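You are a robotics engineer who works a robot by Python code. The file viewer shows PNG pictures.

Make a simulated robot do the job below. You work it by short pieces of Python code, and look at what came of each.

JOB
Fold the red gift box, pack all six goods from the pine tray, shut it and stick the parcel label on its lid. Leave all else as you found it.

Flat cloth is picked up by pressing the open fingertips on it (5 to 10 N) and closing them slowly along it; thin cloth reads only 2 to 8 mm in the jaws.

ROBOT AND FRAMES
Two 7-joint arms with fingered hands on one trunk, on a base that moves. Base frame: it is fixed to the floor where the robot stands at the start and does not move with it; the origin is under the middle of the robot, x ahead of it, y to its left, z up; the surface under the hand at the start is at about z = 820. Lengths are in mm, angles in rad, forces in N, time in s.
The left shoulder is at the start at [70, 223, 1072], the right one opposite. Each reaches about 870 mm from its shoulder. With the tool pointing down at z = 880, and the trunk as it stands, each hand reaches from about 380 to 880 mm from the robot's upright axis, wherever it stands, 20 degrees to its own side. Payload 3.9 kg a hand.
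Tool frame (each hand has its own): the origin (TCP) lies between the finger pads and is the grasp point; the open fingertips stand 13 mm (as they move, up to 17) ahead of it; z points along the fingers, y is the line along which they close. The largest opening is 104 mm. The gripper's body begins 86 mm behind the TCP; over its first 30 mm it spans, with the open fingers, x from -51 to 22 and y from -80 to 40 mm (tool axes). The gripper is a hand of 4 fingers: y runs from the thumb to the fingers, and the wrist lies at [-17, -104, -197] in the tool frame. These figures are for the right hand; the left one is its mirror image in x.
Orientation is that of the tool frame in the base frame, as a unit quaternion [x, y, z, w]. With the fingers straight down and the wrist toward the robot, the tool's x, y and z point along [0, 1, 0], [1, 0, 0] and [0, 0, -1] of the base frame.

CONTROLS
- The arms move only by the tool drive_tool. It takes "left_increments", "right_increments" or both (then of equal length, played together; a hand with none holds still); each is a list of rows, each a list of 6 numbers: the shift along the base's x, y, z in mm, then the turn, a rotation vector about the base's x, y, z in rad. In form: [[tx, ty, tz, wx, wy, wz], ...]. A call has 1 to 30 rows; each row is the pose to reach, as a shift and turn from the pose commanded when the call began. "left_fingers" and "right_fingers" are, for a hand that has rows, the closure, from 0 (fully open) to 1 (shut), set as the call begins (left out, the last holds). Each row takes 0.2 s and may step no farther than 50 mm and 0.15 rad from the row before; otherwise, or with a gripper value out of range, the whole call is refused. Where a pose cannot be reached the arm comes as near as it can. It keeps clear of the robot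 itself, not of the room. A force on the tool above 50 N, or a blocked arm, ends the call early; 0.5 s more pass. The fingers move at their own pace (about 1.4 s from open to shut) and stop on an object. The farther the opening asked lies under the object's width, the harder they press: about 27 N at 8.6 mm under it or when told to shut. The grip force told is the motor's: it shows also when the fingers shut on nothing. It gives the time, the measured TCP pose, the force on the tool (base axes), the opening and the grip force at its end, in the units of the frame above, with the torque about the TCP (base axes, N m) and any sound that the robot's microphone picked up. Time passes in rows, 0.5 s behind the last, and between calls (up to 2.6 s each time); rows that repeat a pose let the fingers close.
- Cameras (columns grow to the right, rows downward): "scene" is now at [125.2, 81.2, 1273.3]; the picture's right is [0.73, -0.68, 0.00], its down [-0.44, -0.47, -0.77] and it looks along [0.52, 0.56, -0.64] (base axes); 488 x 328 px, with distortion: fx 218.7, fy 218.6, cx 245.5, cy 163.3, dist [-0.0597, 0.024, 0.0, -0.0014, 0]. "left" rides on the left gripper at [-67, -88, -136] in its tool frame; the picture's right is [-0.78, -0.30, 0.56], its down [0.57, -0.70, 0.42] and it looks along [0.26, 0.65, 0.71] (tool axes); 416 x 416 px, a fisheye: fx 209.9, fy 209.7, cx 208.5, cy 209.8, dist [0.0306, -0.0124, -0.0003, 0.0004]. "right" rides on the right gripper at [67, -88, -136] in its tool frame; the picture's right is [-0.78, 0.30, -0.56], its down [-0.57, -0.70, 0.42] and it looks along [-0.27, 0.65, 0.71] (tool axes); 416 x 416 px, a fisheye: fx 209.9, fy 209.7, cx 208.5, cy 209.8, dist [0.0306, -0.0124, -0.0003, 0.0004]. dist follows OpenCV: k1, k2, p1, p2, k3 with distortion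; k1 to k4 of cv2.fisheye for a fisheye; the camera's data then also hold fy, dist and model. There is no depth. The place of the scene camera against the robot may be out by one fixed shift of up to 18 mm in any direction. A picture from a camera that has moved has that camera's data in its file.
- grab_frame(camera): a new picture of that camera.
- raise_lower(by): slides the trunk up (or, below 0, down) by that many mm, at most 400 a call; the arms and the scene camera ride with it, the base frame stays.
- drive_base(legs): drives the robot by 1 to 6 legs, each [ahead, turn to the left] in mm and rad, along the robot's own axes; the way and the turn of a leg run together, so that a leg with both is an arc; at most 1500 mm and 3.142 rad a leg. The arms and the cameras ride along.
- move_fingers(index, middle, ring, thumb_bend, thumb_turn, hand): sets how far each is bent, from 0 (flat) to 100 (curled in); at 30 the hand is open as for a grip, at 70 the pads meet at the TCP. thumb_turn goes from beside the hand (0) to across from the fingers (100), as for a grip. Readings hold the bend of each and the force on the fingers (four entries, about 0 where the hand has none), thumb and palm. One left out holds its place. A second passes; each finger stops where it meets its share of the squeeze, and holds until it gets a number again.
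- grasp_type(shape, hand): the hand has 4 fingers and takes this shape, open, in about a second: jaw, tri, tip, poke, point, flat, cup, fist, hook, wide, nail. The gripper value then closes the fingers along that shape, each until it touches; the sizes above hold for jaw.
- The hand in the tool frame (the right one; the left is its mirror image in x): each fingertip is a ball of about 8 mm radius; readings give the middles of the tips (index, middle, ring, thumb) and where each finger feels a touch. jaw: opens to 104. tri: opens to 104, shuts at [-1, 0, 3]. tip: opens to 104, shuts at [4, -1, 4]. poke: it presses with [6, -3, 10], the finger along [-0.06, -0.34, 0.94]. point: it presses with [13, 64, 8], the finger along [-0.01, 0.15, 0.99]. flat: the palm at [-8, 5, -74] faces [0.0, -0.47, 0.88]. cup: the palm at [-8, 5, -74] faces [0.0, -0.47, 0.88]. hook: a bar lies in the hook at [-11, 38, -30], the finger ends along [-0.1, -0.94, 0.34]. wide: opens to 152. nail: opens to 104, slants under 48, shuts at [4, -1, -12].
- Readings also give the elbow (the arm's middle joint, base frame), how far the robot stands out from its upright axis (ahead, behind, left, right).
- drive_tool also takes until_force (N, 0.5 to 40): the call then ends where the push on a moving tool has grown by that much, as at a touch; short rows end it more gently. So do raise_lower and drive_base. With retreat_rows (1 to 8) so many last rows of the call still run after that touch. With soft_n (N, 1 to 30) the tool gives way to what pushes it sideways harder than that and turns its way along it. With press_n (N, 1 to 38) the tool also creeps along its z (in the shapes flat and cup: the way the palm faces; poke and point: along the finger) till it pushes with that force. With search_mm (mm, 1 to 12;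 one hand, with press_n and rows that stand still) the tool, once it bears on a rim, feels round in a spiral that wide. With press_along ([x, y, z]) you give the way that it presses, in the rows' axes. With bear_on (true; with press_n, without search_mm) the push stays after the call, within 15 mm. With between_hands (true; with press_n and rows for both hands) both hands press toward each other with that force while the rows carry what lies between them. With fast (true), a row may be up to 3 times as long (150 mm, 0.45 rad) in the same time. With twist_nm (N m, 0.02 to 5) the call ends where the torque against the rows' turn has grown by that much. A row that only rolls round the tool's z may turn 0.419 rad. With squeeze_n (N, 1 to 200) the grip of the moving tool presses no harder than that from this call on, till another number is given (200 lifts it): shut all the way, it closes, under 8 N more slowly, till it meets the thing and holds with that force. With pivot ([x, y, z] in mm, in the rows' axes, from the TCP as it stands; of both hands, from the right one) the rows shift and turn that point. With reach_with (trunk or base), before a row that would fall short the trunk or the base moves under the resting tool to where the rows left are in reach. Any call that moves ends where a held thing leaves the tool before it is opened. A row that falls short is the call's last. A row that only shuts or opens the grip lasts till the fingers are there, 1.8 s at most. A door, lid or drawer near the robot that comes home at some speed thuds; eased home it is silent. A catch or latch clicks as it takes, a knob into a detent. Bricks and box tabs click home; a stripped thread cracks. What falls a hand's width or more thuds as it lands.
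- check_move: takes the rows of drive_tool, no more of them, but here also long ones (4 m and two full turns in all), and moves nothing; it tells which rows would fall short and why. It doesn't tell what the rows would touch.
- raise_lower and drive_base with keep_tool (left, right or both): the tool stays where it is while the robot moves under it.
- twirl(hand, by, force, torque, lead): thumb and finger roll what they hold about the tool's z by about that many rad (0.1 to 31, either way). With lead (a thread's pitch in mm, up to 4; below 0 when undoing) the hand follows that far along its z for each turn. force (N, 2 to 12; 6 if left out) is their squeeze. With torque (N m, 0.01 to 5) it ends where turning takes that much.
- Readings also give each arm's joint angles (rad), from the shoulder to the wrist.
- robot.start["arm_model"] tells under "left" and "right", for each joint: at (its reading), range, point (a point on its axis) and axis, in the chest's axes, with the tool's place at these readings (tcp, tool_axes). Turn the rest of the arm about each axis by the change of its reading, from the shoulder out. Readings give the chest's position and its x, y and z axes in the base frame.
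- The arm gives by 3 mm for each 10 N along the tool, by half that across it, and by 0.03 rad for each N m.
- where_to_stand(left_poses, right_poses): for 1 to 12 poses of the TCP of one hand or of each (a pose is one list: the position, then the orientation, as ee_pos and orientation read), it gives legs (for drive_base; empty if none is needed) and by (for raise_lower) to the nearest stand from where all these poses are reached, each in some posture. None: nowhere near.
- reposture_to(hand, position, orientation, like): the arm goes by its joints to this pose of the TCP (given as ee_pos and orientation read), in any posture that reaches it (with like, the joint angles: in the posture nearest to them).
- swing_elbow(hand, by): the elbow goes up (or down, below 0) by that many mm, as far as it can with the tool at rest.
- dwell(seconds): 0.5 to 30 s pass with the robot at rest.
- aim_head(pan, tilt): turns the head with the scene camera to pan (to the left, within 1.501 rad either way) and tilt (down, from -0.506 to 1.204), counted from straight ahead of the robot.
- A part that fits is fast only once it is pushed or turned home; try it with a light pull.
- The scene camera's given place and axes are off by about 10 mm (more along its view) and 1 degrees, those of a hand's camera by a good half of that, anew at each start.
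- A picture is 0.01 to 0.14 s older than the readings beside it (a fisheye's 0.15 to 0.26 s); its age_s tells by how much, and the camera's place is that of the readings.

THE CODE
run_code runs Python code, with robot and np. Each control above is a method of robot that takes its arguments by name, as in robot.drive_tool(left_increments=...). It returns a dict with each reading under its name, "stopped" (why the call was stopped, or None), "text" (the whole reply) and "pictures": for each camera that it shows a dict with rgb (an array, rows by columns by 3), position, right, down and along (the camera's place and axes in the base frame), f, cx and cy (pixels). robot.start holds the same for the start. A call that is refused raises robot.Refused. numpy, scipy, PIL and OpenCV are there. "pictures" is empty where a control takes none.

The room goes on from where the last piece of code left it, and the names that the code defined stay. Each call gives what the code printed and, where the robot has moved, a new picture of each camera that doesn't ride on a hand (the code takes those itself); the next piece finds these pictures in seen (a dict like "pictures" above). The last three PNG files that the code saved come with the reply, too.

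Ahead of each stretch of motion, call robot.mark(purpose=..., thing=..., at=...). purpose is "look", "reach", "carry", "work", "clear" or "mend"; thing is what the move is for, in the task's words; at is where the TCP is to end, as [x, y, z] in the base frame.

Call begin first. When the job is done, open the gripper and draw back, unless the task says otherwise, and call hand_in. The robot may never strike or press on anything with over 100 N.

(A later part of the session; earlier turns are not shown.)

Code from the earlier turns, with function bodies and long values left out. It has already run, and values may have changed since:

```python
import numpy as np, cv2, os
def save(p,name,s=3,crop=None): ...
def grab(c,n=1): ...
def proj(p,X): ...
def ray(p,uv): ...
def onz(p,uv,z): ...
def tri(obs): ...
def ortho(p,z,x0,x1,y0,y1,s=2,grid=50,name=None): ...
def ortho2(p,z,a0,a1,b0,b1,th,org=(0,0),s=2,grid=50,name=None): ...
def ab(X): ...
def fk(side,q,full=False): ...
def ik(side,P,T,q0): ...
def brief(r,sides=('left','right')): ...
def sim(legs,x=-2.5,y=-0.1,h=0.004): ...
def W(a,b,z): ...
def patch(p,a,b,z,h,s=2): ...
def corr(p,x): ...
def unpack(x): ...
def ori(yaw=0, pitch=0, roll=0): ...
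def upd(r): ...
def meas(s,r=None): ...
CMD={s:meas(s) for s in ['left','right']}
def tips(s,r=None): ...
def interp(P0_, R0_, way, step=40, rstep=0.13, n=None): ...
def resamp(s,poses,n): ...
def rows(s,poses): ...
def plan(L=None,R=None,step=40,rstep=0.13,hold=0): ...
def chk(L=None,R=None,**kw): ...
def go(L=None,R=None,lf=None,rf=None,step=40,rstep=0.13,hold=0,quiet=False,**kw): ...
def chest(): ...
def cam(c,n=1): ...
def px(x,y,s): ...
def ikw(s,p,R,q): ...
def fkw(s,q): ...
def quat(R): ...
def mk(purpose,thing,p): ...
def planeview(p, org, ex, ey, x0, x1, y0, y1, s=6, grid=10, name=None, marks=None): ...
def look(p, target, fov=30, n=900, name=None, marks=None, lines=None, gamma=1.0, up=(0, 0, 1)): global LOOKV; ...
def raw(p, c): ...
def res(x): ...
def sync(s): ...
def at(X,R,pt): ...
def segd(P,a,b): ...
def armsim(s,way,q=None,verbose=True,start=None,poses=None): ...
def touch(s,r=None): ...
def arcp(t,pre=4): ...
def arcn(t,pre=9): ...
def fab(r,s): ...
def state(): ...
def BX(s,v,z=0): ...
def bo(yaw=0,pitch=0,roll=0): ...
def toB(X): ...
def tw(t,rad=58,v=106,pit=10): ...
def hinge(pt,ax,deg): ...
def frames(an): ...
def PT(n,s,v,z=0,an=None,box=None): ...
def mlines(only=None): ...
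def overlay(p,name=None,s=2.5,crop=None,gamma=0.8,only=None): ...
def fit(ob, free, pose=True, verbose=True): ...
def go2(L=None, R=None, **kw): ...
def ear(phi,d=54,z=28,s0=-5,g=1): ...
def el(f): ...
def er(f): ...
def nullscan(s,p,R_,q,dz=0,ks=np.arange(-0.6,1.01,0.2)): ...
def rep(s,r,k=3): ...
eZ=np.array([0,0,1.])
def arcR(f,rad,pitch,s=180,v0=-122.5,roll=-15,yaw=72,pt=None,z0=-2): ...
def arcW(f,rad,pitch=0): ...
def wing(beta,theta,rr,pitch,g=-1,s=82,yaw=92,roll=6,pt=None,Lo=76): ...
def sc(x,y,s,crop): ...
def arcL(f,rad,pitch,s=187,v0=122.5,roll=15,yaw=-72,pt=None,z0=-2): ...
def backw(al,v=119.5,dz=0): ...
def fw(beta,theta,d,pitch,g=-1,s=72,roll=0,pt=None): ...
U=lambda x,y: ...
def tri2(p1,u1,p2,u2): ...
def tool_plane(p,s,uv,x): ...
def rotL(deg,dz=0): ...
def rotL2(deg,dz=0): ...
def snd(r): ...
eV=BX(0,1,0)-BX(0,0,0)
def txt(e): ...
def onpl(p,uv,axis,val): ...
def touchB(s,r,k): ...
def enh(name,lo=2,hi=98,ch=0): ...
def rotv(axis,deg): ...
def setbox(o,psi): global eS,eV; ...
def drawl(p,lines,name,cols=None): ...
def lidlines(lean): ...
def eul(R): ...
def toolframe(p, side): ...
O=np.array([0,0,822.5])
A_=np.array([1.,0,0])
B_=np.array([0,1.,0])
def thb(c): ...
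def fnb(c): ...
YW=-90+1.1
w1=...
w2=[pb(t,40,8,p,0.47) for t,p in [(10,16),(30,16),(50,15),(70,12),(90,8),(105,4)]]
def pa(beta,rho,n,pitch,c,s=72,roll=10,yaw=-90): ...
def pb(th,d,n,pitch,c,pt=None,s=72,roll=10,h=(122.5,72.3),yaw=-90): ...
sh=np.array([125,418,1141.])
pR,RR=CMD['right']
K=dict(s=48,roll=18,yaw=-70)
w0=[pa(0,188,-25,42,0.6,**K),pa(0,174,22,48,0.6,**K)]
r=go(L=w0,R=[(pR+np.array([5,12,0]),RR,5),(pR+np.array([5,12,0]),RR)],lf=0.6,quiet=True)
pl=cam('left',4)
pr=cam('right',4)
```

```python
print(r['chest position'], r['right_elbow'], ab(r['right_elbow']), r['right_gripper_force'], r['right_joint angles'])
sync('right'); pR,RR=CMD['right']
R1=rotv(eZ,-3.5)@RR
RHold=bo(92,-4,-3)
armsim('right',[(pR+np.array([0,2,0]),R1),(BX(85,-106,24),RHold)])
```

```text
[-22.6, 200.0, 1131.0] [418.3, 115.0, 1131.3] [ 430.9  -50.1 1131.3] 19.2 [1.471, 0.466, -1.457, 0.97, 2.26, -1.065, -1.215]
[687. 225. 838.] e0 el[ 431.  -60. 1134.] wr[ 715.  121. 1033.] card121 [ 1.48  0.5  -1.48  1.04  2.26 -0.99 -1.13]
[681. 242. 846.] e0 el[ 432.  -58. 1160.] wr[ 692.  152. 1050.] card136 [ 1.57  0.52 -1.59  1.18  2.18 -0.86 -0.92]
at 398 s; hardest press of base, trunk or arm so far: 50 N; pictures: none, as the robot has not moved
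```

```python
mk('work','box: square it and hold its floor down',BX(85,-106,16))
r=go(R=[(pR+np.array([0,2,0]),R1,2)],quiet=True)
pr=cam('right',3)
planeview(pr,O+np.array([0,0,-2.5]),A_,B_,570,790,170,270,s=5,grid=10,name='r0.png')
pR,RR=CMD['right']
RHold=bo(91,-4,-3)
r=go(R=[(pR+np.array([0,0,1]),RR),(pR+np.array([0,2,7]),RR),(pR+np.array([0,5,12]),RHold,3),(BX(85,-107,27),RHold,4)],rf=0,quiet=True)
rep('right',r,0); print([toB(t) for t in tips('right')])
pR,RR=CMD['right']
r=go(R=[(pR-5*eZ,RR)],hold=7,press_n=24,press_along=[0,0,-1],bear_on=True,quiet=True)
rep('right',r,0); print([toB(t) for t in tips('right')]); snd(r)
pr=cam('right',4); pl=cam('left',4)
planeview(pr,O+np.array([0,0,-2.5]),A_,B_,570,790,170,270,s=5,grid=10,name='r.png')
save(pr,'r2.png',2)
```

```text
400.7 None tip [ 72.4 -49.9  19. ] F [0.1 0.4 0.1] touch None ff [0.0, 0.0, 0.0, 0.0, 0.0, 0.1] []
[array([ 72.4, -49.9,  19. ]), array([ 96.5, -49.3,  19.7]), array([119.6, -48.3,  24. ]), array([  87. , -167.6,   30.8])]
402.6 None tip [ 72.6 -47.9   9.5] F [-1.9 -3.2 16.7] touch [None, [-7.1, 61.5, 11.3], None, None] ff [0.0, 23.4, 0.1, 0.0, 0.1, 0.1] []
[array([ 72.6, -47.9,   9.5]), array([ 95.8, -47.7,   9. ]), array([118.9, -47. ,  13.7]), array([  86.4, -166.5,   14.4])]
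SOUND []
at 403 s; hardest press of base, trunk or arm so far: 50 N; pictures: scene, r0.png, r.png, r2.png
```

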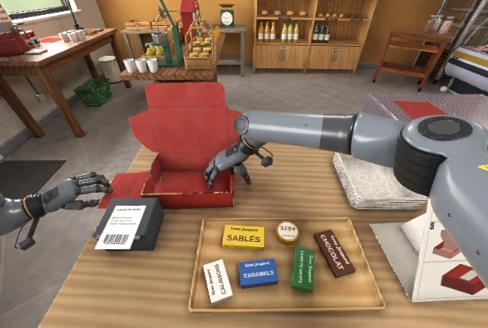

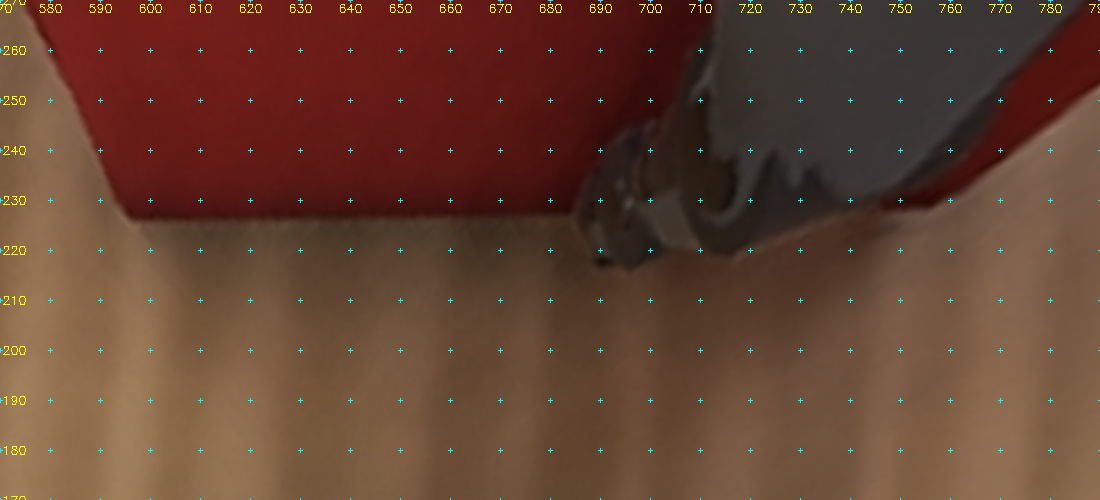

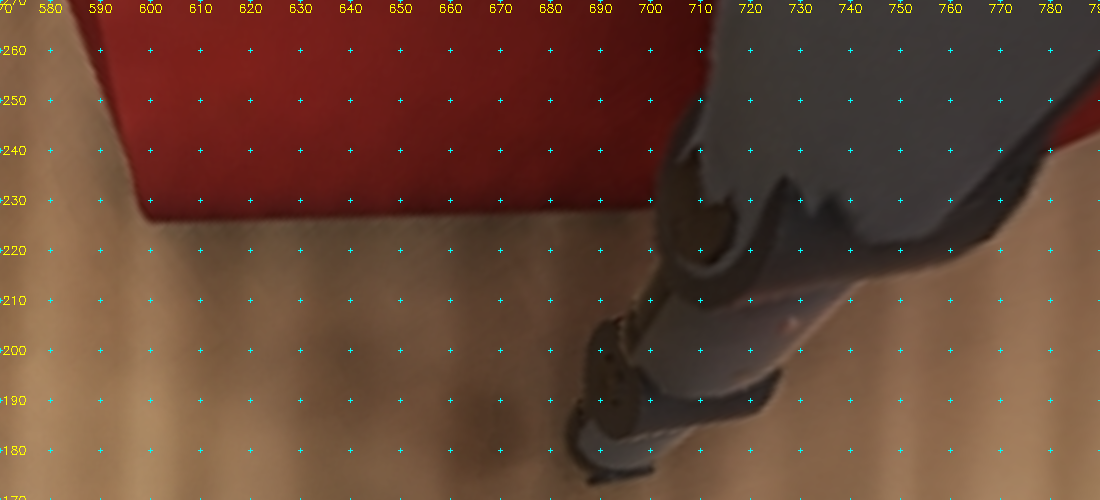

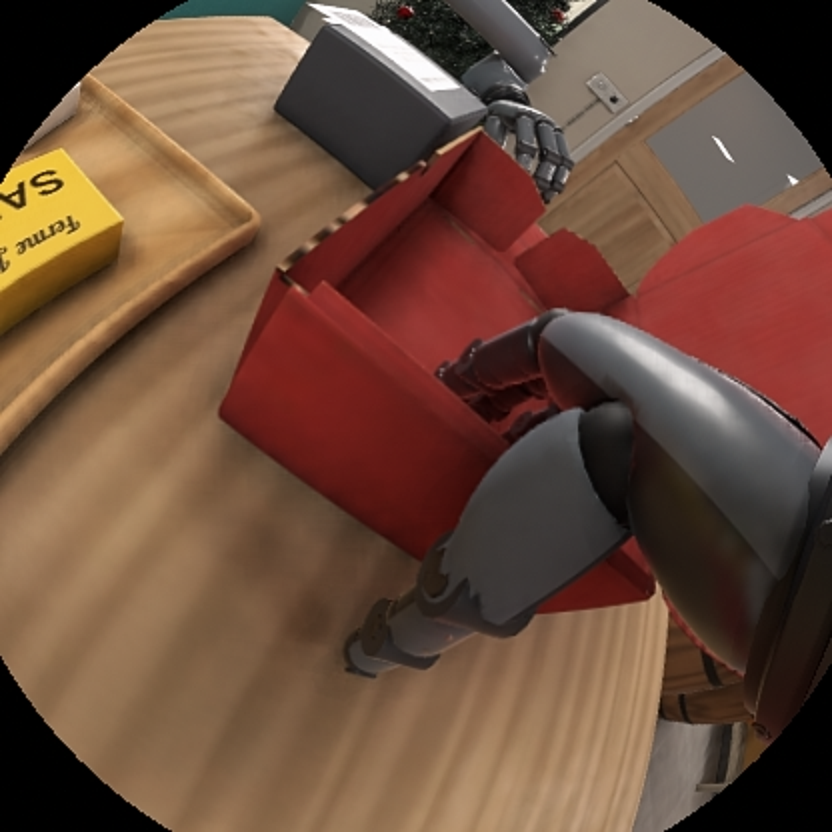

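```python
setbox((595,346.3),1.1)
sync('left')
w1=[pa(0,143,22,48,0.6,**K),pa(0,143,12,48,0.6,**K),pa(10,142,12,46,0.6,s=52,roll=17,yaw=-73),pa(22,141,11,43,0.6,s=57,roll=16,yaw=-77),pa(35,138,10,38,0.6,s=62,roll=14,yaw=-82)]
mk('work','left side wall: fold it up',w1[-1][0])
r=go(L=[(w1[0][0],w1[0][1],15)]+[(p,R,14) for p,R in w1[1:]],quiet=True)
rep('left',r,3); rep('right',r,1); snd(r); print(touchB('left',r,3))
pl=cam('left',3); pr=cam('right',3); ps=cam('scene',3)
look(pl,BX(70,190,60),fov=80,n=800,name='l.png',gamma=0.8); look(ps,BX(80,120,60),fov=40,n=800,name='s.png')
```

```text
406.4 None tip [ 64.5 245.2  68.7] F [-0.8 -0.1 -0.7] touch [None, None, None, [0.4, -21.1, 0.4]] ff [0.0, 0.1, 0.0, 0.1, 0.8, 0.0] []
406.4 None tip [ 93.1 -45.7   8.1] F [-3.2 -6.6 23.1] touch [None, [-7.7, 63.5, 12.3], None, None] ff [0.1, 23.5, 0.0, 0.0, 0.0, 0.0] []
SOUND []
[ 65.4 240.4  75.9]
at 407 s; hardest press of base, trunk or arm so far: 50 N; pictures: scene, l.png, s.png
```

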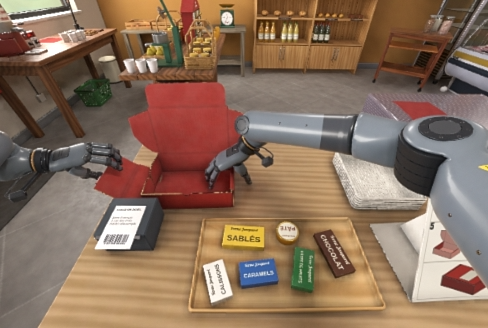

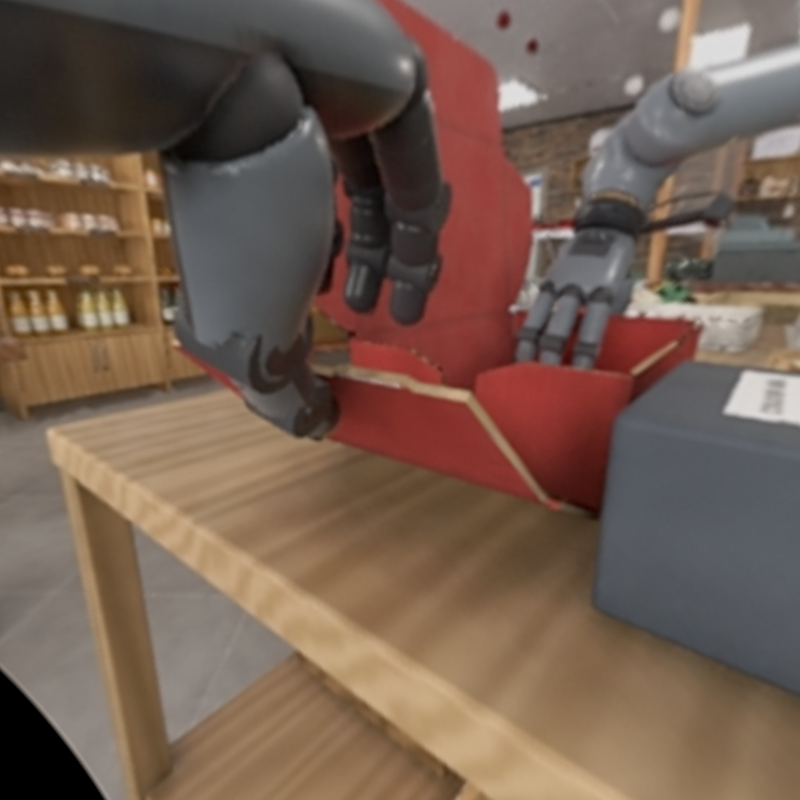

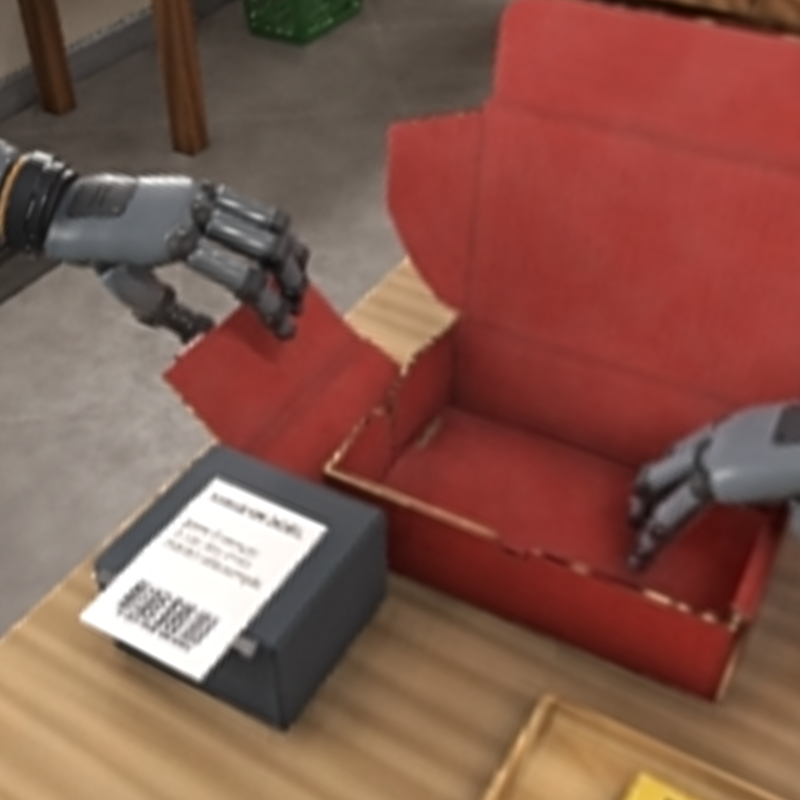

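```python
w=[pa(b,rho,n,p,0.55,s=s,roll=ro,yaw=y) for b,rho,n,p,s,ro,y in [(50,132,9,32,67,12,-86),(65,124,8,25,72,10,-90),(78,118,8,20,74,10,-90),(90,114,8,17,75,10,-90)]]
w+=[pb(14,41,8,17,0.55,s=75)]
mk('work','left side wall: fold it up',w[-1][0])
r=go(L=[(p,R,16) for p,R in w],lf=0.55,quiet=True)
rep('left',r,3); rep('right',r,1); snd(r); print(touchB('left',r,3))
pl=cam('left',3); pr=cam('right',3); ps=cam('scene',3)
look(pl,BX(60,125,70),fov=70,n=800,name='l.png',gamma=0.8); look(ps,BX(80,120,60),fov=35,n=800,name='s.png'); look(pr,BX(80,120,70),fov=45,n=800,name='r.png',gamma=0.8)
```

```text
409.6 None tip [ 78.2 126.8 110.3] F [ 0.9  2.7 -0.5] touch [None, None, None, [0.2, -28.1, 7.1]] ff [0.0, 0.0, 0.0, 0.0, 2.1, 0.0] []
409.6 None tip [ 93.2 -45.6   8. ] F [-3.2 -7.1 23.6] touch [None, [-7.2, 63.1, 12.1], None, None] ff [0.0, 23.5, 0.0, 0.0, 0.0, 0.0] []
SOUND []
[ 78.7 119.8 108.2]
at 410 s; hardest press of base, trunk or arm so far: 50 N; pictures: scene, l.png, s.png, r.png
```

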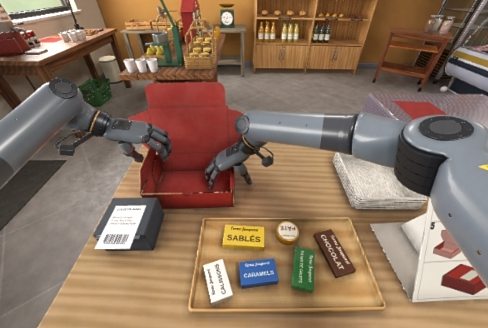

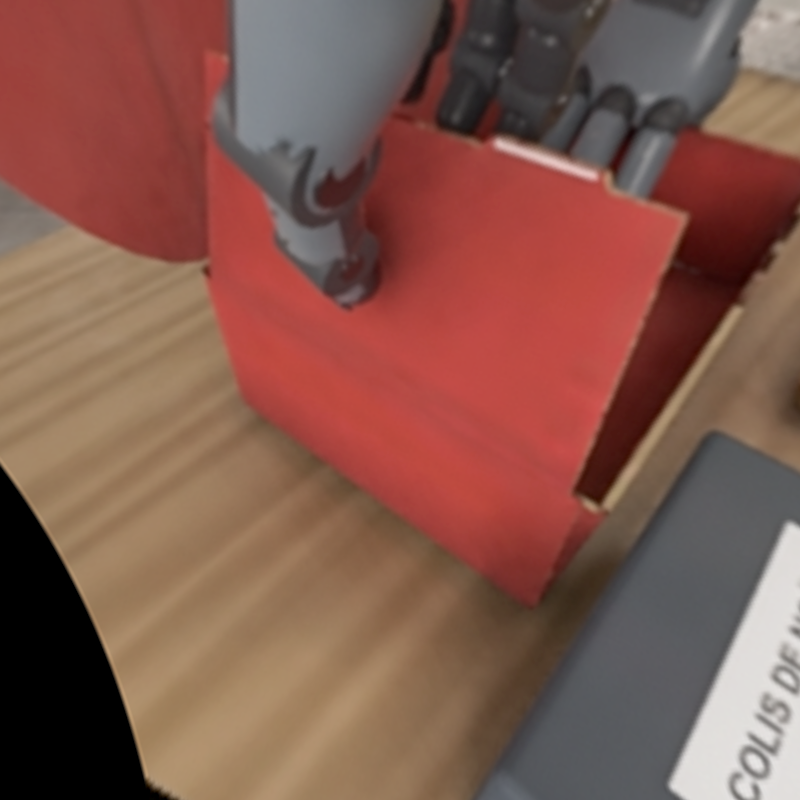

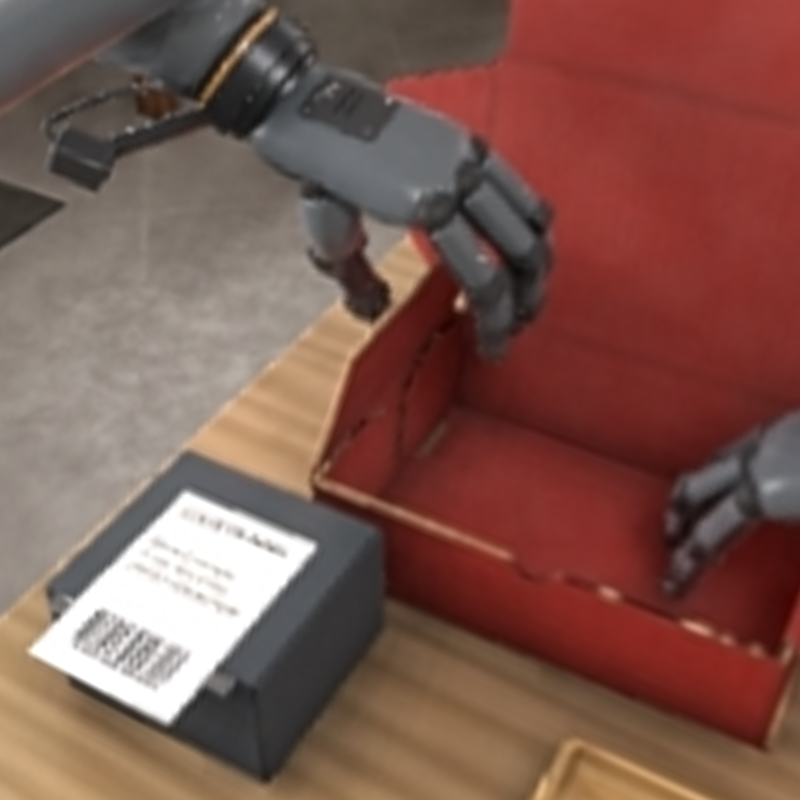

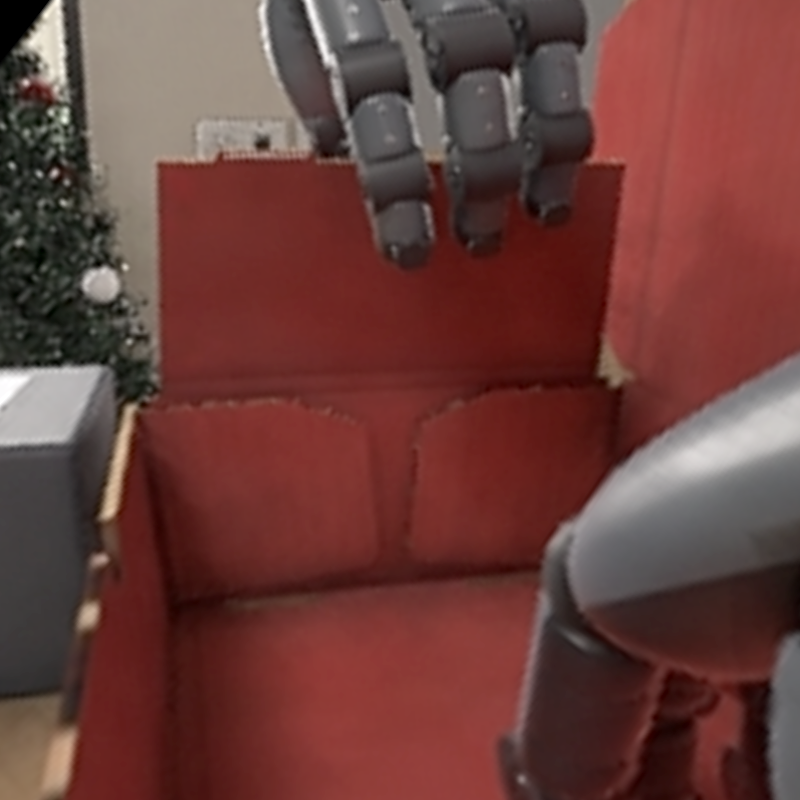

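```python
print(r['left_fingertips'], toB(meas('left')[0]), toB(CMD['left'][0]))
w=[pb(t,d,n,p,0.5,s=75) for t,d,n,p in [(28,41,7,17),(45,40,7,17),(62,40,7,16)]]
mk('work','left inner wall: roll it over the ears',w[-1][0])
r=go(L=[(p,R,8) for p,R in w],lf=0.5,quiet=True)
rep('left',r,3); rep('right',r,1); snd(r); print(touchB('left',r,3),r['left_fingertips'])
pl=cam('left',4); pr=cam('right',3); ps=cam('scene',3)
look(pl,BX(10,120,75),fov=30,n=800,name='l.png',gamma=0.8); look(ps,BX(80,120,60),fov=35,n=800,name='s.png'); look(pr,BX(80,120,70),fov=45,n=800,name='r.png',gamma=0.8)
```

```text
[[-9.9, 30.9, 3.9], [11.2, 32.1, 4.0], [31.9, 32.4, 0.2], [0.4, -34.2, 3.1]] [ 77.2  95.  123.1] [ 74.4  90.8 126.7]
411.7 None tip [79.9 93.3 99.5] F [0.9 2.2 2.5] touch [None, None, None, [-3.1, -35.9, 11.7]] ff [0.1, 0.1, 0.0, 0.0, 3.3, 0.1] []
411.7 None tip [ 93.  -46.1   8.1] F [-3.8 -8.4 23.4] touch [None, [-6.6, 62.9, 11.6], None, None] ff [0.0, 23.7, 0.1, 0.0, 0.0, 0.1] []
SOUND []
[77.4 94.7 88.5] [[-10.1, 32.5, 4.5], [11.7, 32.8, 3.7], [31.8, 33.6, -0.1], [1.2, -31.6, 2.1]]
at 412 s; hardest press of base, trunk or arm so far: 50 N; pictures: scene, l.png, s.png, r.png
```

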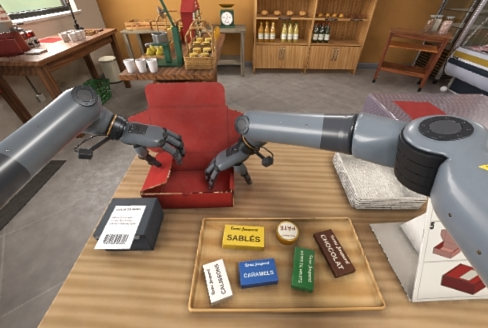

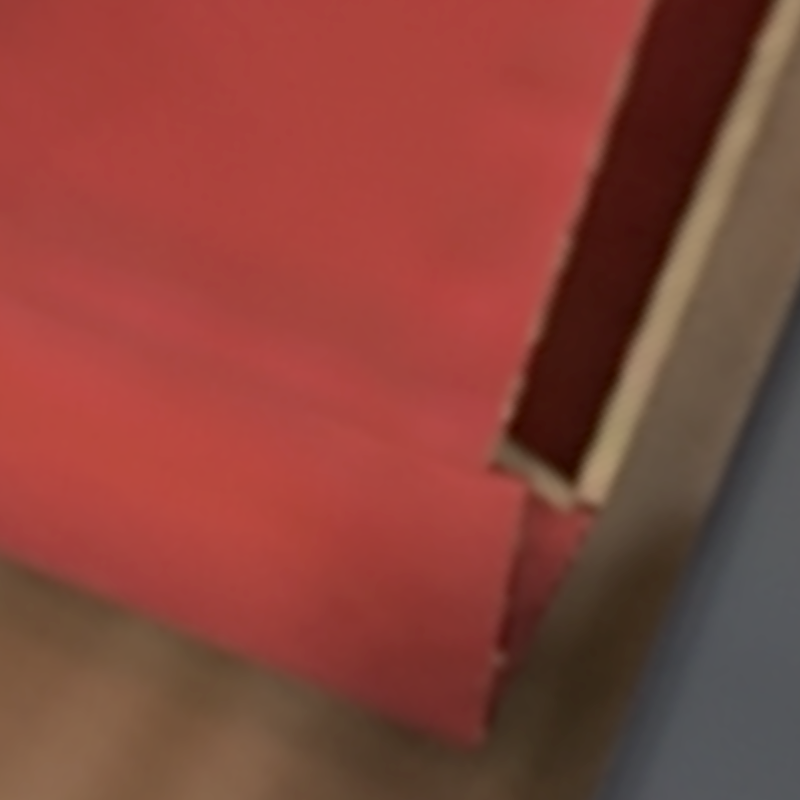

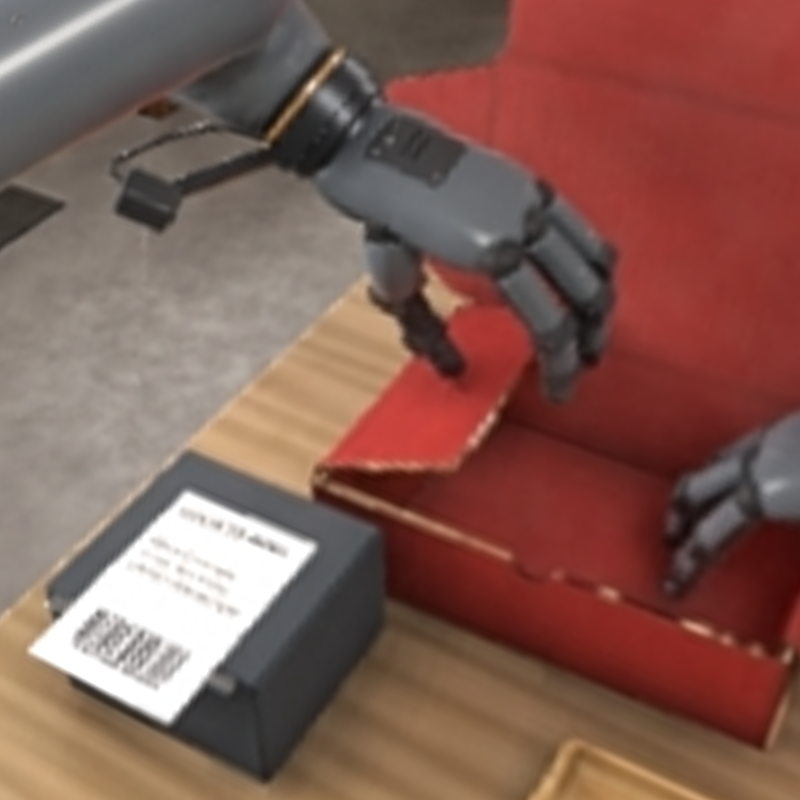

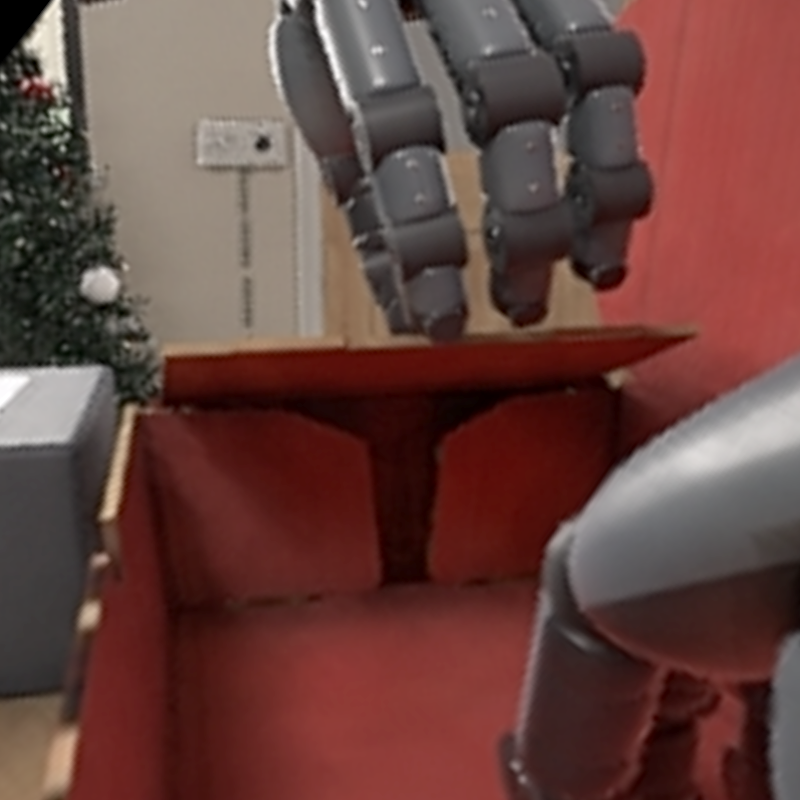

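```python
w=[pb(t,d,n,p,0.5,s=75) for t,d,n,p in [(78,39,9,13),(95,38,10,8),(110,37,10,3)]]
r=go(L=[(p,R,10) for p,R in w],quiet=True)
rep('left',r,3); snd(r); print(touchB('left',r,3),[toB(t) for t in tips('left')])
def pt_(v,z,pitch,pt,s=75,roll=10):
    R=bo(-90,pitch,roll); return (at(BX(s,v,z),R,pt),R)
if r['stopped'] is None and toB(tips('left')[3])[2]<80:
    w=[pt_(85,70,2,thb(0.65)),pt_(86,71,0,thb(0.8)),pt_(95,75,-5,thb(0.8)),pt_(106,81,-10,thb(0.8))]
    r=go(L=[(p,R,11) for p,R in w],lf=0.8,quiet=True)
    rep('left',r,3); snd(r); print([touchB('left',r,k) for k in range(4)],[toB(t) for t in tips('left')])
pl=cam('left',4); pr=cam('right',3); ps=cam('scene',3)
look(pl,BX(30,100,70),fov=50,n=800,name='l.png',gamma=0.8); look(ps,BX(80,120,60),fov=35,n=800,name='s.png'); look(pr,BX(80,120,70),fov=45,n=800,name='r.png',gamma=0.8)
```

```text
415.8 None tip [77.4 87.  71.2] F [-0.6  1.   3.7] touch [None, None, None, [-3.9, -39.2, 13.3]] ff [0.0, 0.0, 0.0, 0.1, 4.0, 0.0] []
SOUND []
[75.5 91.8 60. ] [array([67.5, 20.5, 70.6]), array([88.8, 20.3, 75.2]), array([107.9,  19.7,  82.5]), array([77.4, 87. , 71.2])]
417.3 None tip [75.5 98.2 81.5] F [-0.4 -1.2  1.6] touch [[-12.1, 13.7, 10.7], None, None, None] ff [1.9, 0.1, 0.0, 0.1, 0.0, 0.1] []
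SOUND []
[array([66.2, 77.7, 65. ]), None, None, None] [array([68.6, 76.2, 74. ]), array([87. , 73. , 75.9]), array([105.8,  70.6,  82.2]), array([75.5, 98.2, 81.5])]
at 418 s; hardest press of base, trunk or arm so far: 50 N; pictures: scene, l.png, s.png, r.png
```

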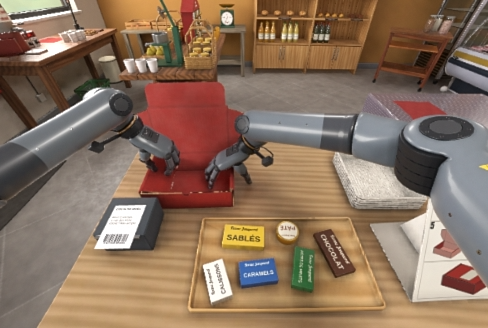

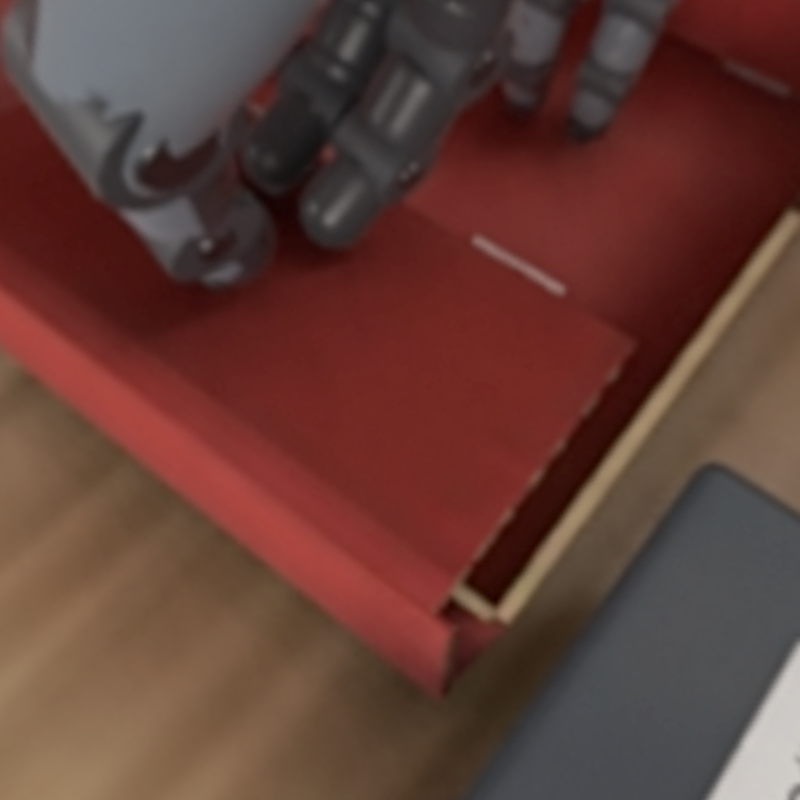

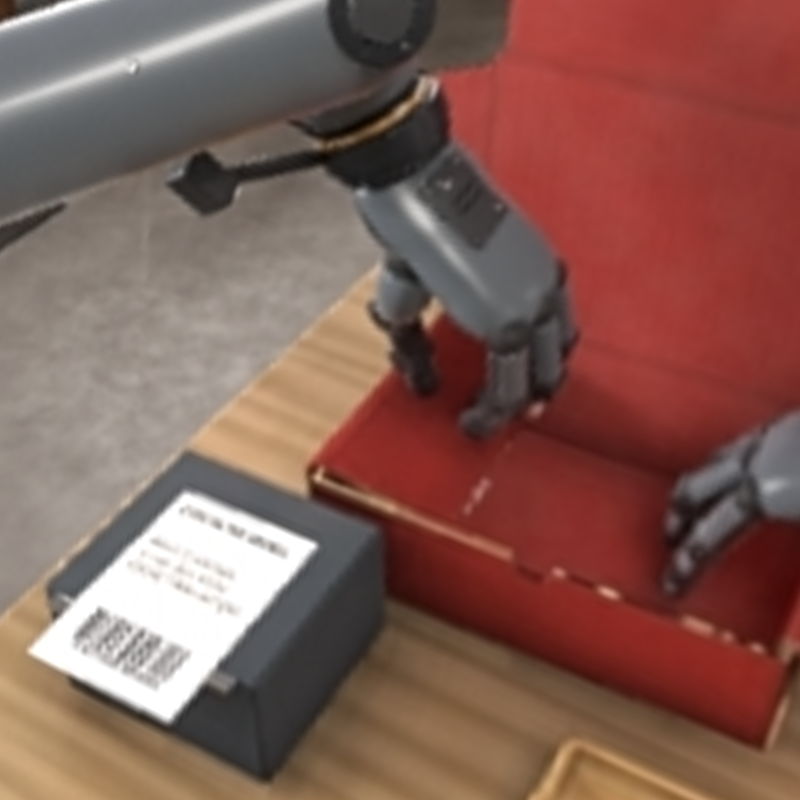

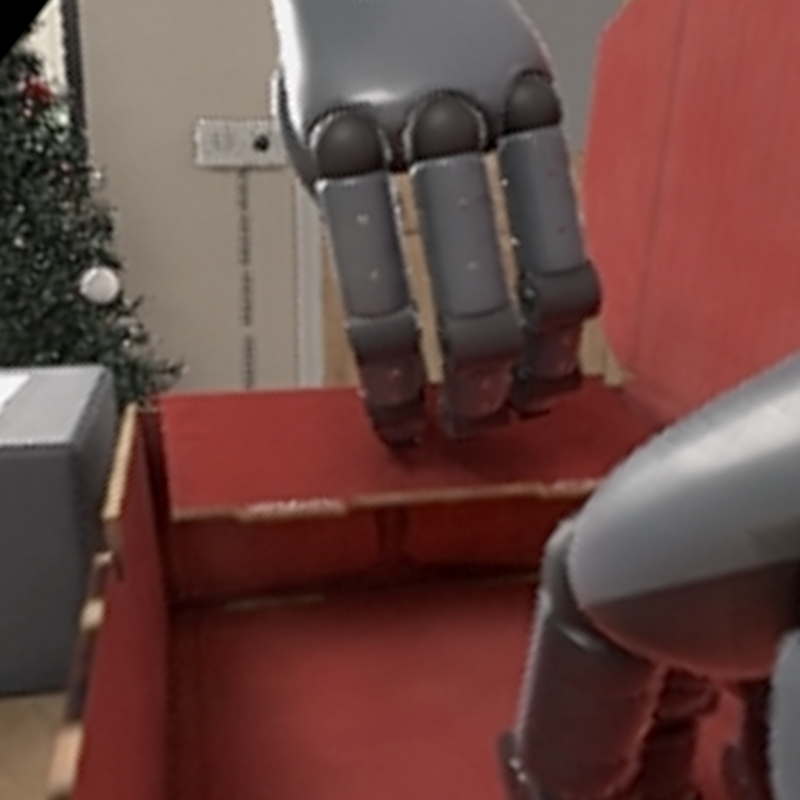

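```python
w=[pt_(73,76,-14,fnb(0.62)),pt_(72,76,-15,fnb(0.47)),pt_(70,61,-8,fnb(0.47)),pt_(75.7,43.5,-2,fnb(0.47))]
mk('work','left inner wall: sweep it down to its slots',BX(75,119.5,20))
r=go(L=[(w[0][0],w[0][1],20),(w[1][0],w[1][1],20)]+[(p,R,10) for p,R in w[2:]],lf=0.47,quiet=True)
rep('left',r,0); snd(r); print([touchB('left',r,k) for k in range(4)],[toB(t) for t in tips('left')])
pl=cam('left',4); pr=cam('right',3)
look(pl,BX(10,115,65),fov=30,n=800,name='l.png',gamma=0.8);  look(pr,BX(80,120,50),fov=45,n=800,name='r.png',gamma=0.8)
```

```text
419.6 None tip [66.  78.1 42.5] F [-0.  -1.7  1.6] touch [[-10.9, 32.0, 8.1], None, None, None] ff [2.7, 0.1, 0.1, 0.0, 0.0, 0.0] []
SOUND []
[array([66.4, 82.6, 37.4]), None, None, None] [array([66. , 78.1, 42.5]), array([87.7, 78.2, 45.3]), array([108.5,  79.7,  53. ]), array([ 76.5, 151.1,  46.9])]
at 420 s; hardest press of base, trunk or arm so far: 50 N; pictures: scene, l.png, r.png
```

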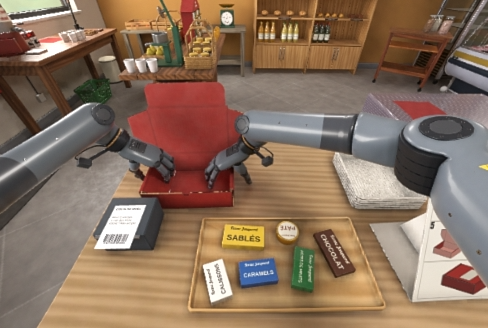

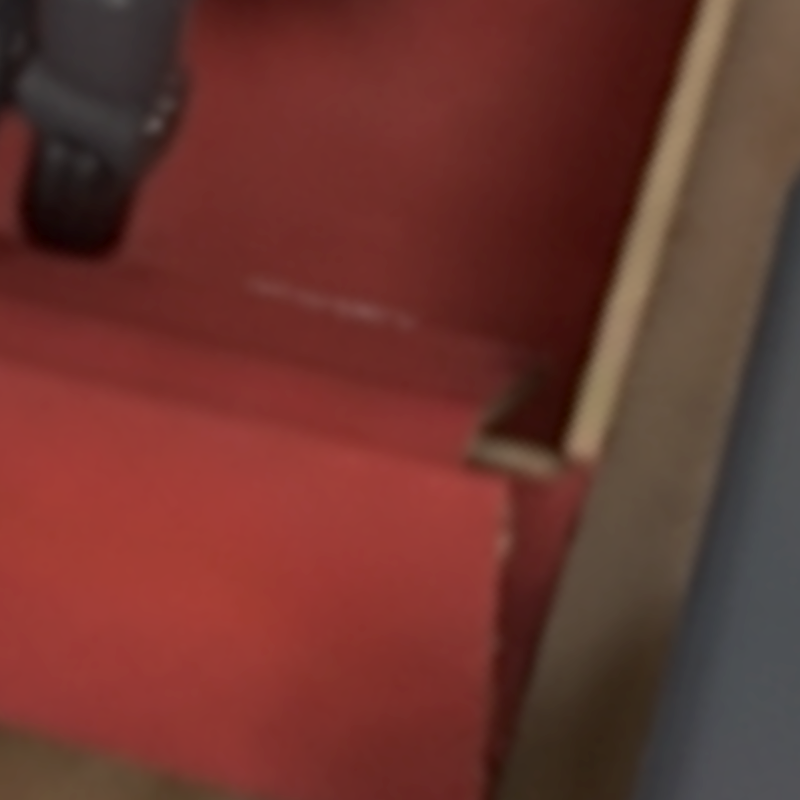

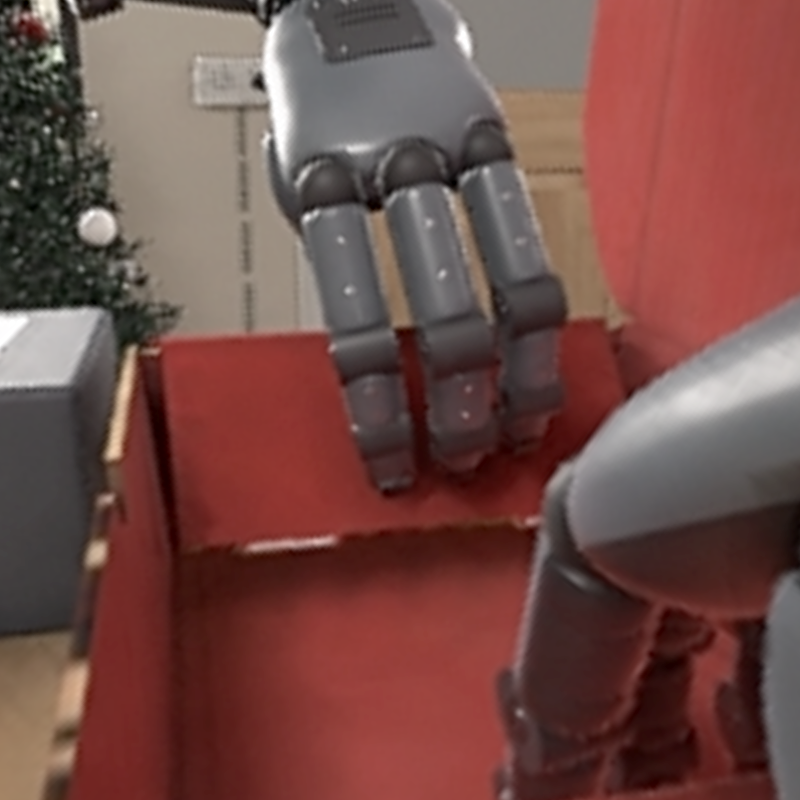

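```python
w=[pt_(83,33,0,fnb(0.7),roll=8),pt_(93,26,0,fnb(0.75),roll=6),pt_(101,23,0,fnb(0.75),roll=5)]
r=go(L=[(p,R,8) for p,R in w],lf=0.75,quiet=True)
rep('left',r,0); snd(r); print([touchB('left',r,k) for k in range(4)],[toB(t) for t in tips('left')])
R=bo(-90,0,5)
r=go(L=[(BX(75,119.5,25),R,2)],hold=4,lf=1,squeeze_n=12,quiet=True)
rep('left',r,0); snd(r); print([touchB('left',r,k) for k in range(4)],[toB(t) for t in tips('left')], r['left_gripper_width'])
pl=cam('left',4); pr=cam('right',3)
look(pl,BX(10,118,65),fov=30,n=800,name='l.png',gamma=0.8);  look(pr,BX(80,120,40),fov=45,n=800,name='r.png',gamma=0.8)
```

```text
423.3 stopped in row 5 (left hand): the held t tip [69.4 86.9 26. ] F [ 1.2 -0.8 -0.9] touch [[-9.6, 22.6, 7.0], [10.9, 19.8, 7.7], None, [-0.6, -14.9, 2.2]] ff [1.1, 1.0, 0.0, 0.0, 0.9, 0.0] []
SOUND []
[array([69.3, 92. , 22.9]), array([89.8, 94.6, 24.5]), None, array([ 78. , 129.4,  28.6])] [array([69.4, 86.9, 26. ]), array([89.7, 87.8, 29.1]), array([109.4,  89.9,  34.4]), array([ 78.3, 137.3,  28.5])]
425.5 None tip [66.2 99.5 24.5] F [3.  0.2 6. ] touch [[-9.2, 13.5, 4.7], [10.6, 14.4, 5.2], None, [0.7, -9.2, 1.3]] ff [4.7, 4.5, 0.0, 0.0, 8.9, 0.0] []
SOUND []
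[array([ 66.4, 106.4,  22.2]), array([ 86.2, 105.6,  23.5]), None, array([ 75.9, 129.2,  26.5])] [array([66.2, 99.5, 24.5]), array([ 86.4, 101.6,  24.6]), array([106.4, 100.3,  32. ]), array([ 76.4, 134.7,  25.4])] 23.7
at 426 s; hardest press of base, trunk or arm so far: 50 N; pictures: scene, l.png, r.png
```

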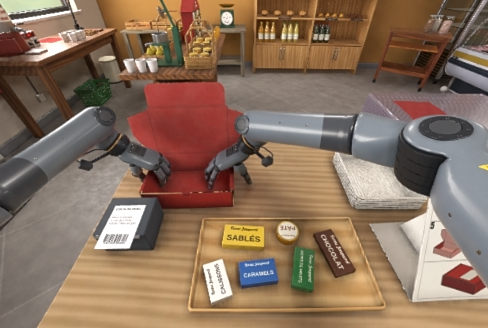

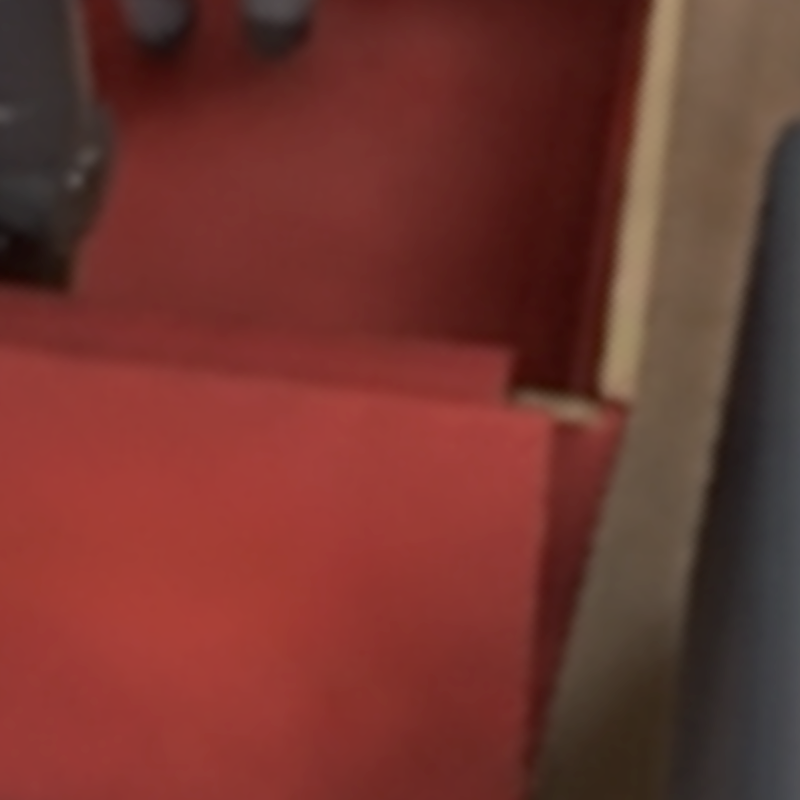

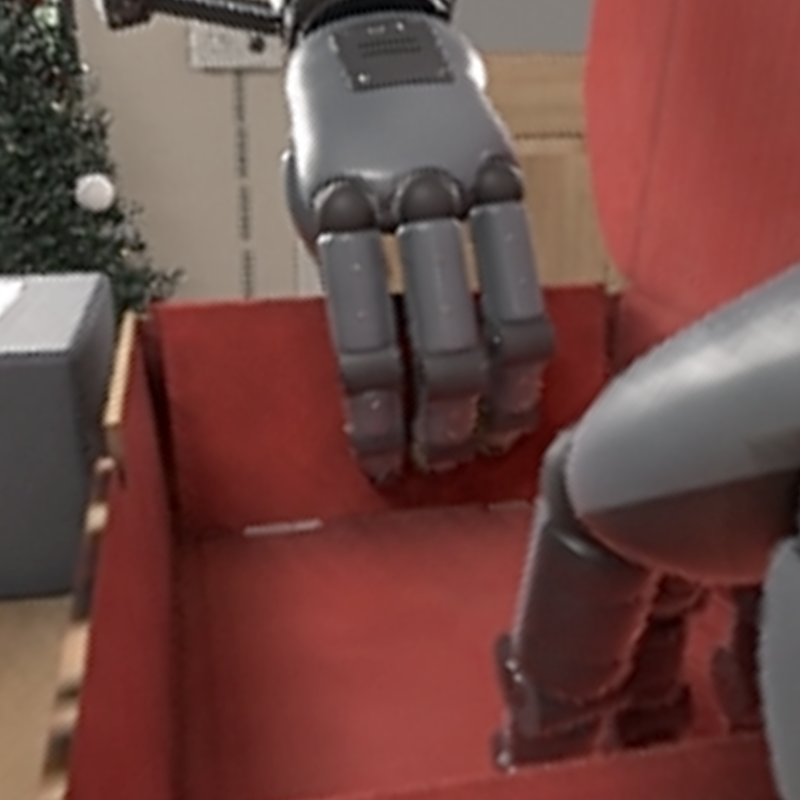

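```python
R=bo(-90,0,5)
r=go(L=[(BX(75,121,28),R,2)],hold=5,lf=1,squeeze_n=22,quiet=True)
rep('left',r,0); snd(r); print([touchB('left',r,k) for k in range(4)],[toB(t) for t in tips('left')], r['left_gripper_width'])
pl=cam('left',4); pr=cam('right',3)
look(pl,BX(10,118,65),fov=30,n=800,name='l.png',gamma=0.8);  look(pr,BX(80,120,40),fov=45,n=800,name='r.png',gamma=0.8)
```

```text
429.6 None tip [ 66.9 114.8  24.1] F [3.9 4.2 0.8] touch [[-8.1, 5.9, 3.3], [10.4, 6.1, 2.3], [29.6, 6.7, 0.0], [-0.5, -4.5, 0.8]] ff [6.3, 5.3, 0.6, 0.0, 16.7, 0.0] []
SOUND []
[array([ 66.8, 119.2,  24.1]), array([ 85.1, 119.1,  26.7]), array([104. , 118.5,  30.8]), array([ 74.1, 129.6,  27.3])] [array([ 66.9, 114.8,  24.1]), array([ 85.9, 114.5,  27. ]), array([105.1, 114.1,  31. ]), array([ 74.6, 133.9,  27.4])] 11.5
at 430 s; hardest press of base, trunk or arm so far: 50 N; pictures: scene, l.png, r.png
```

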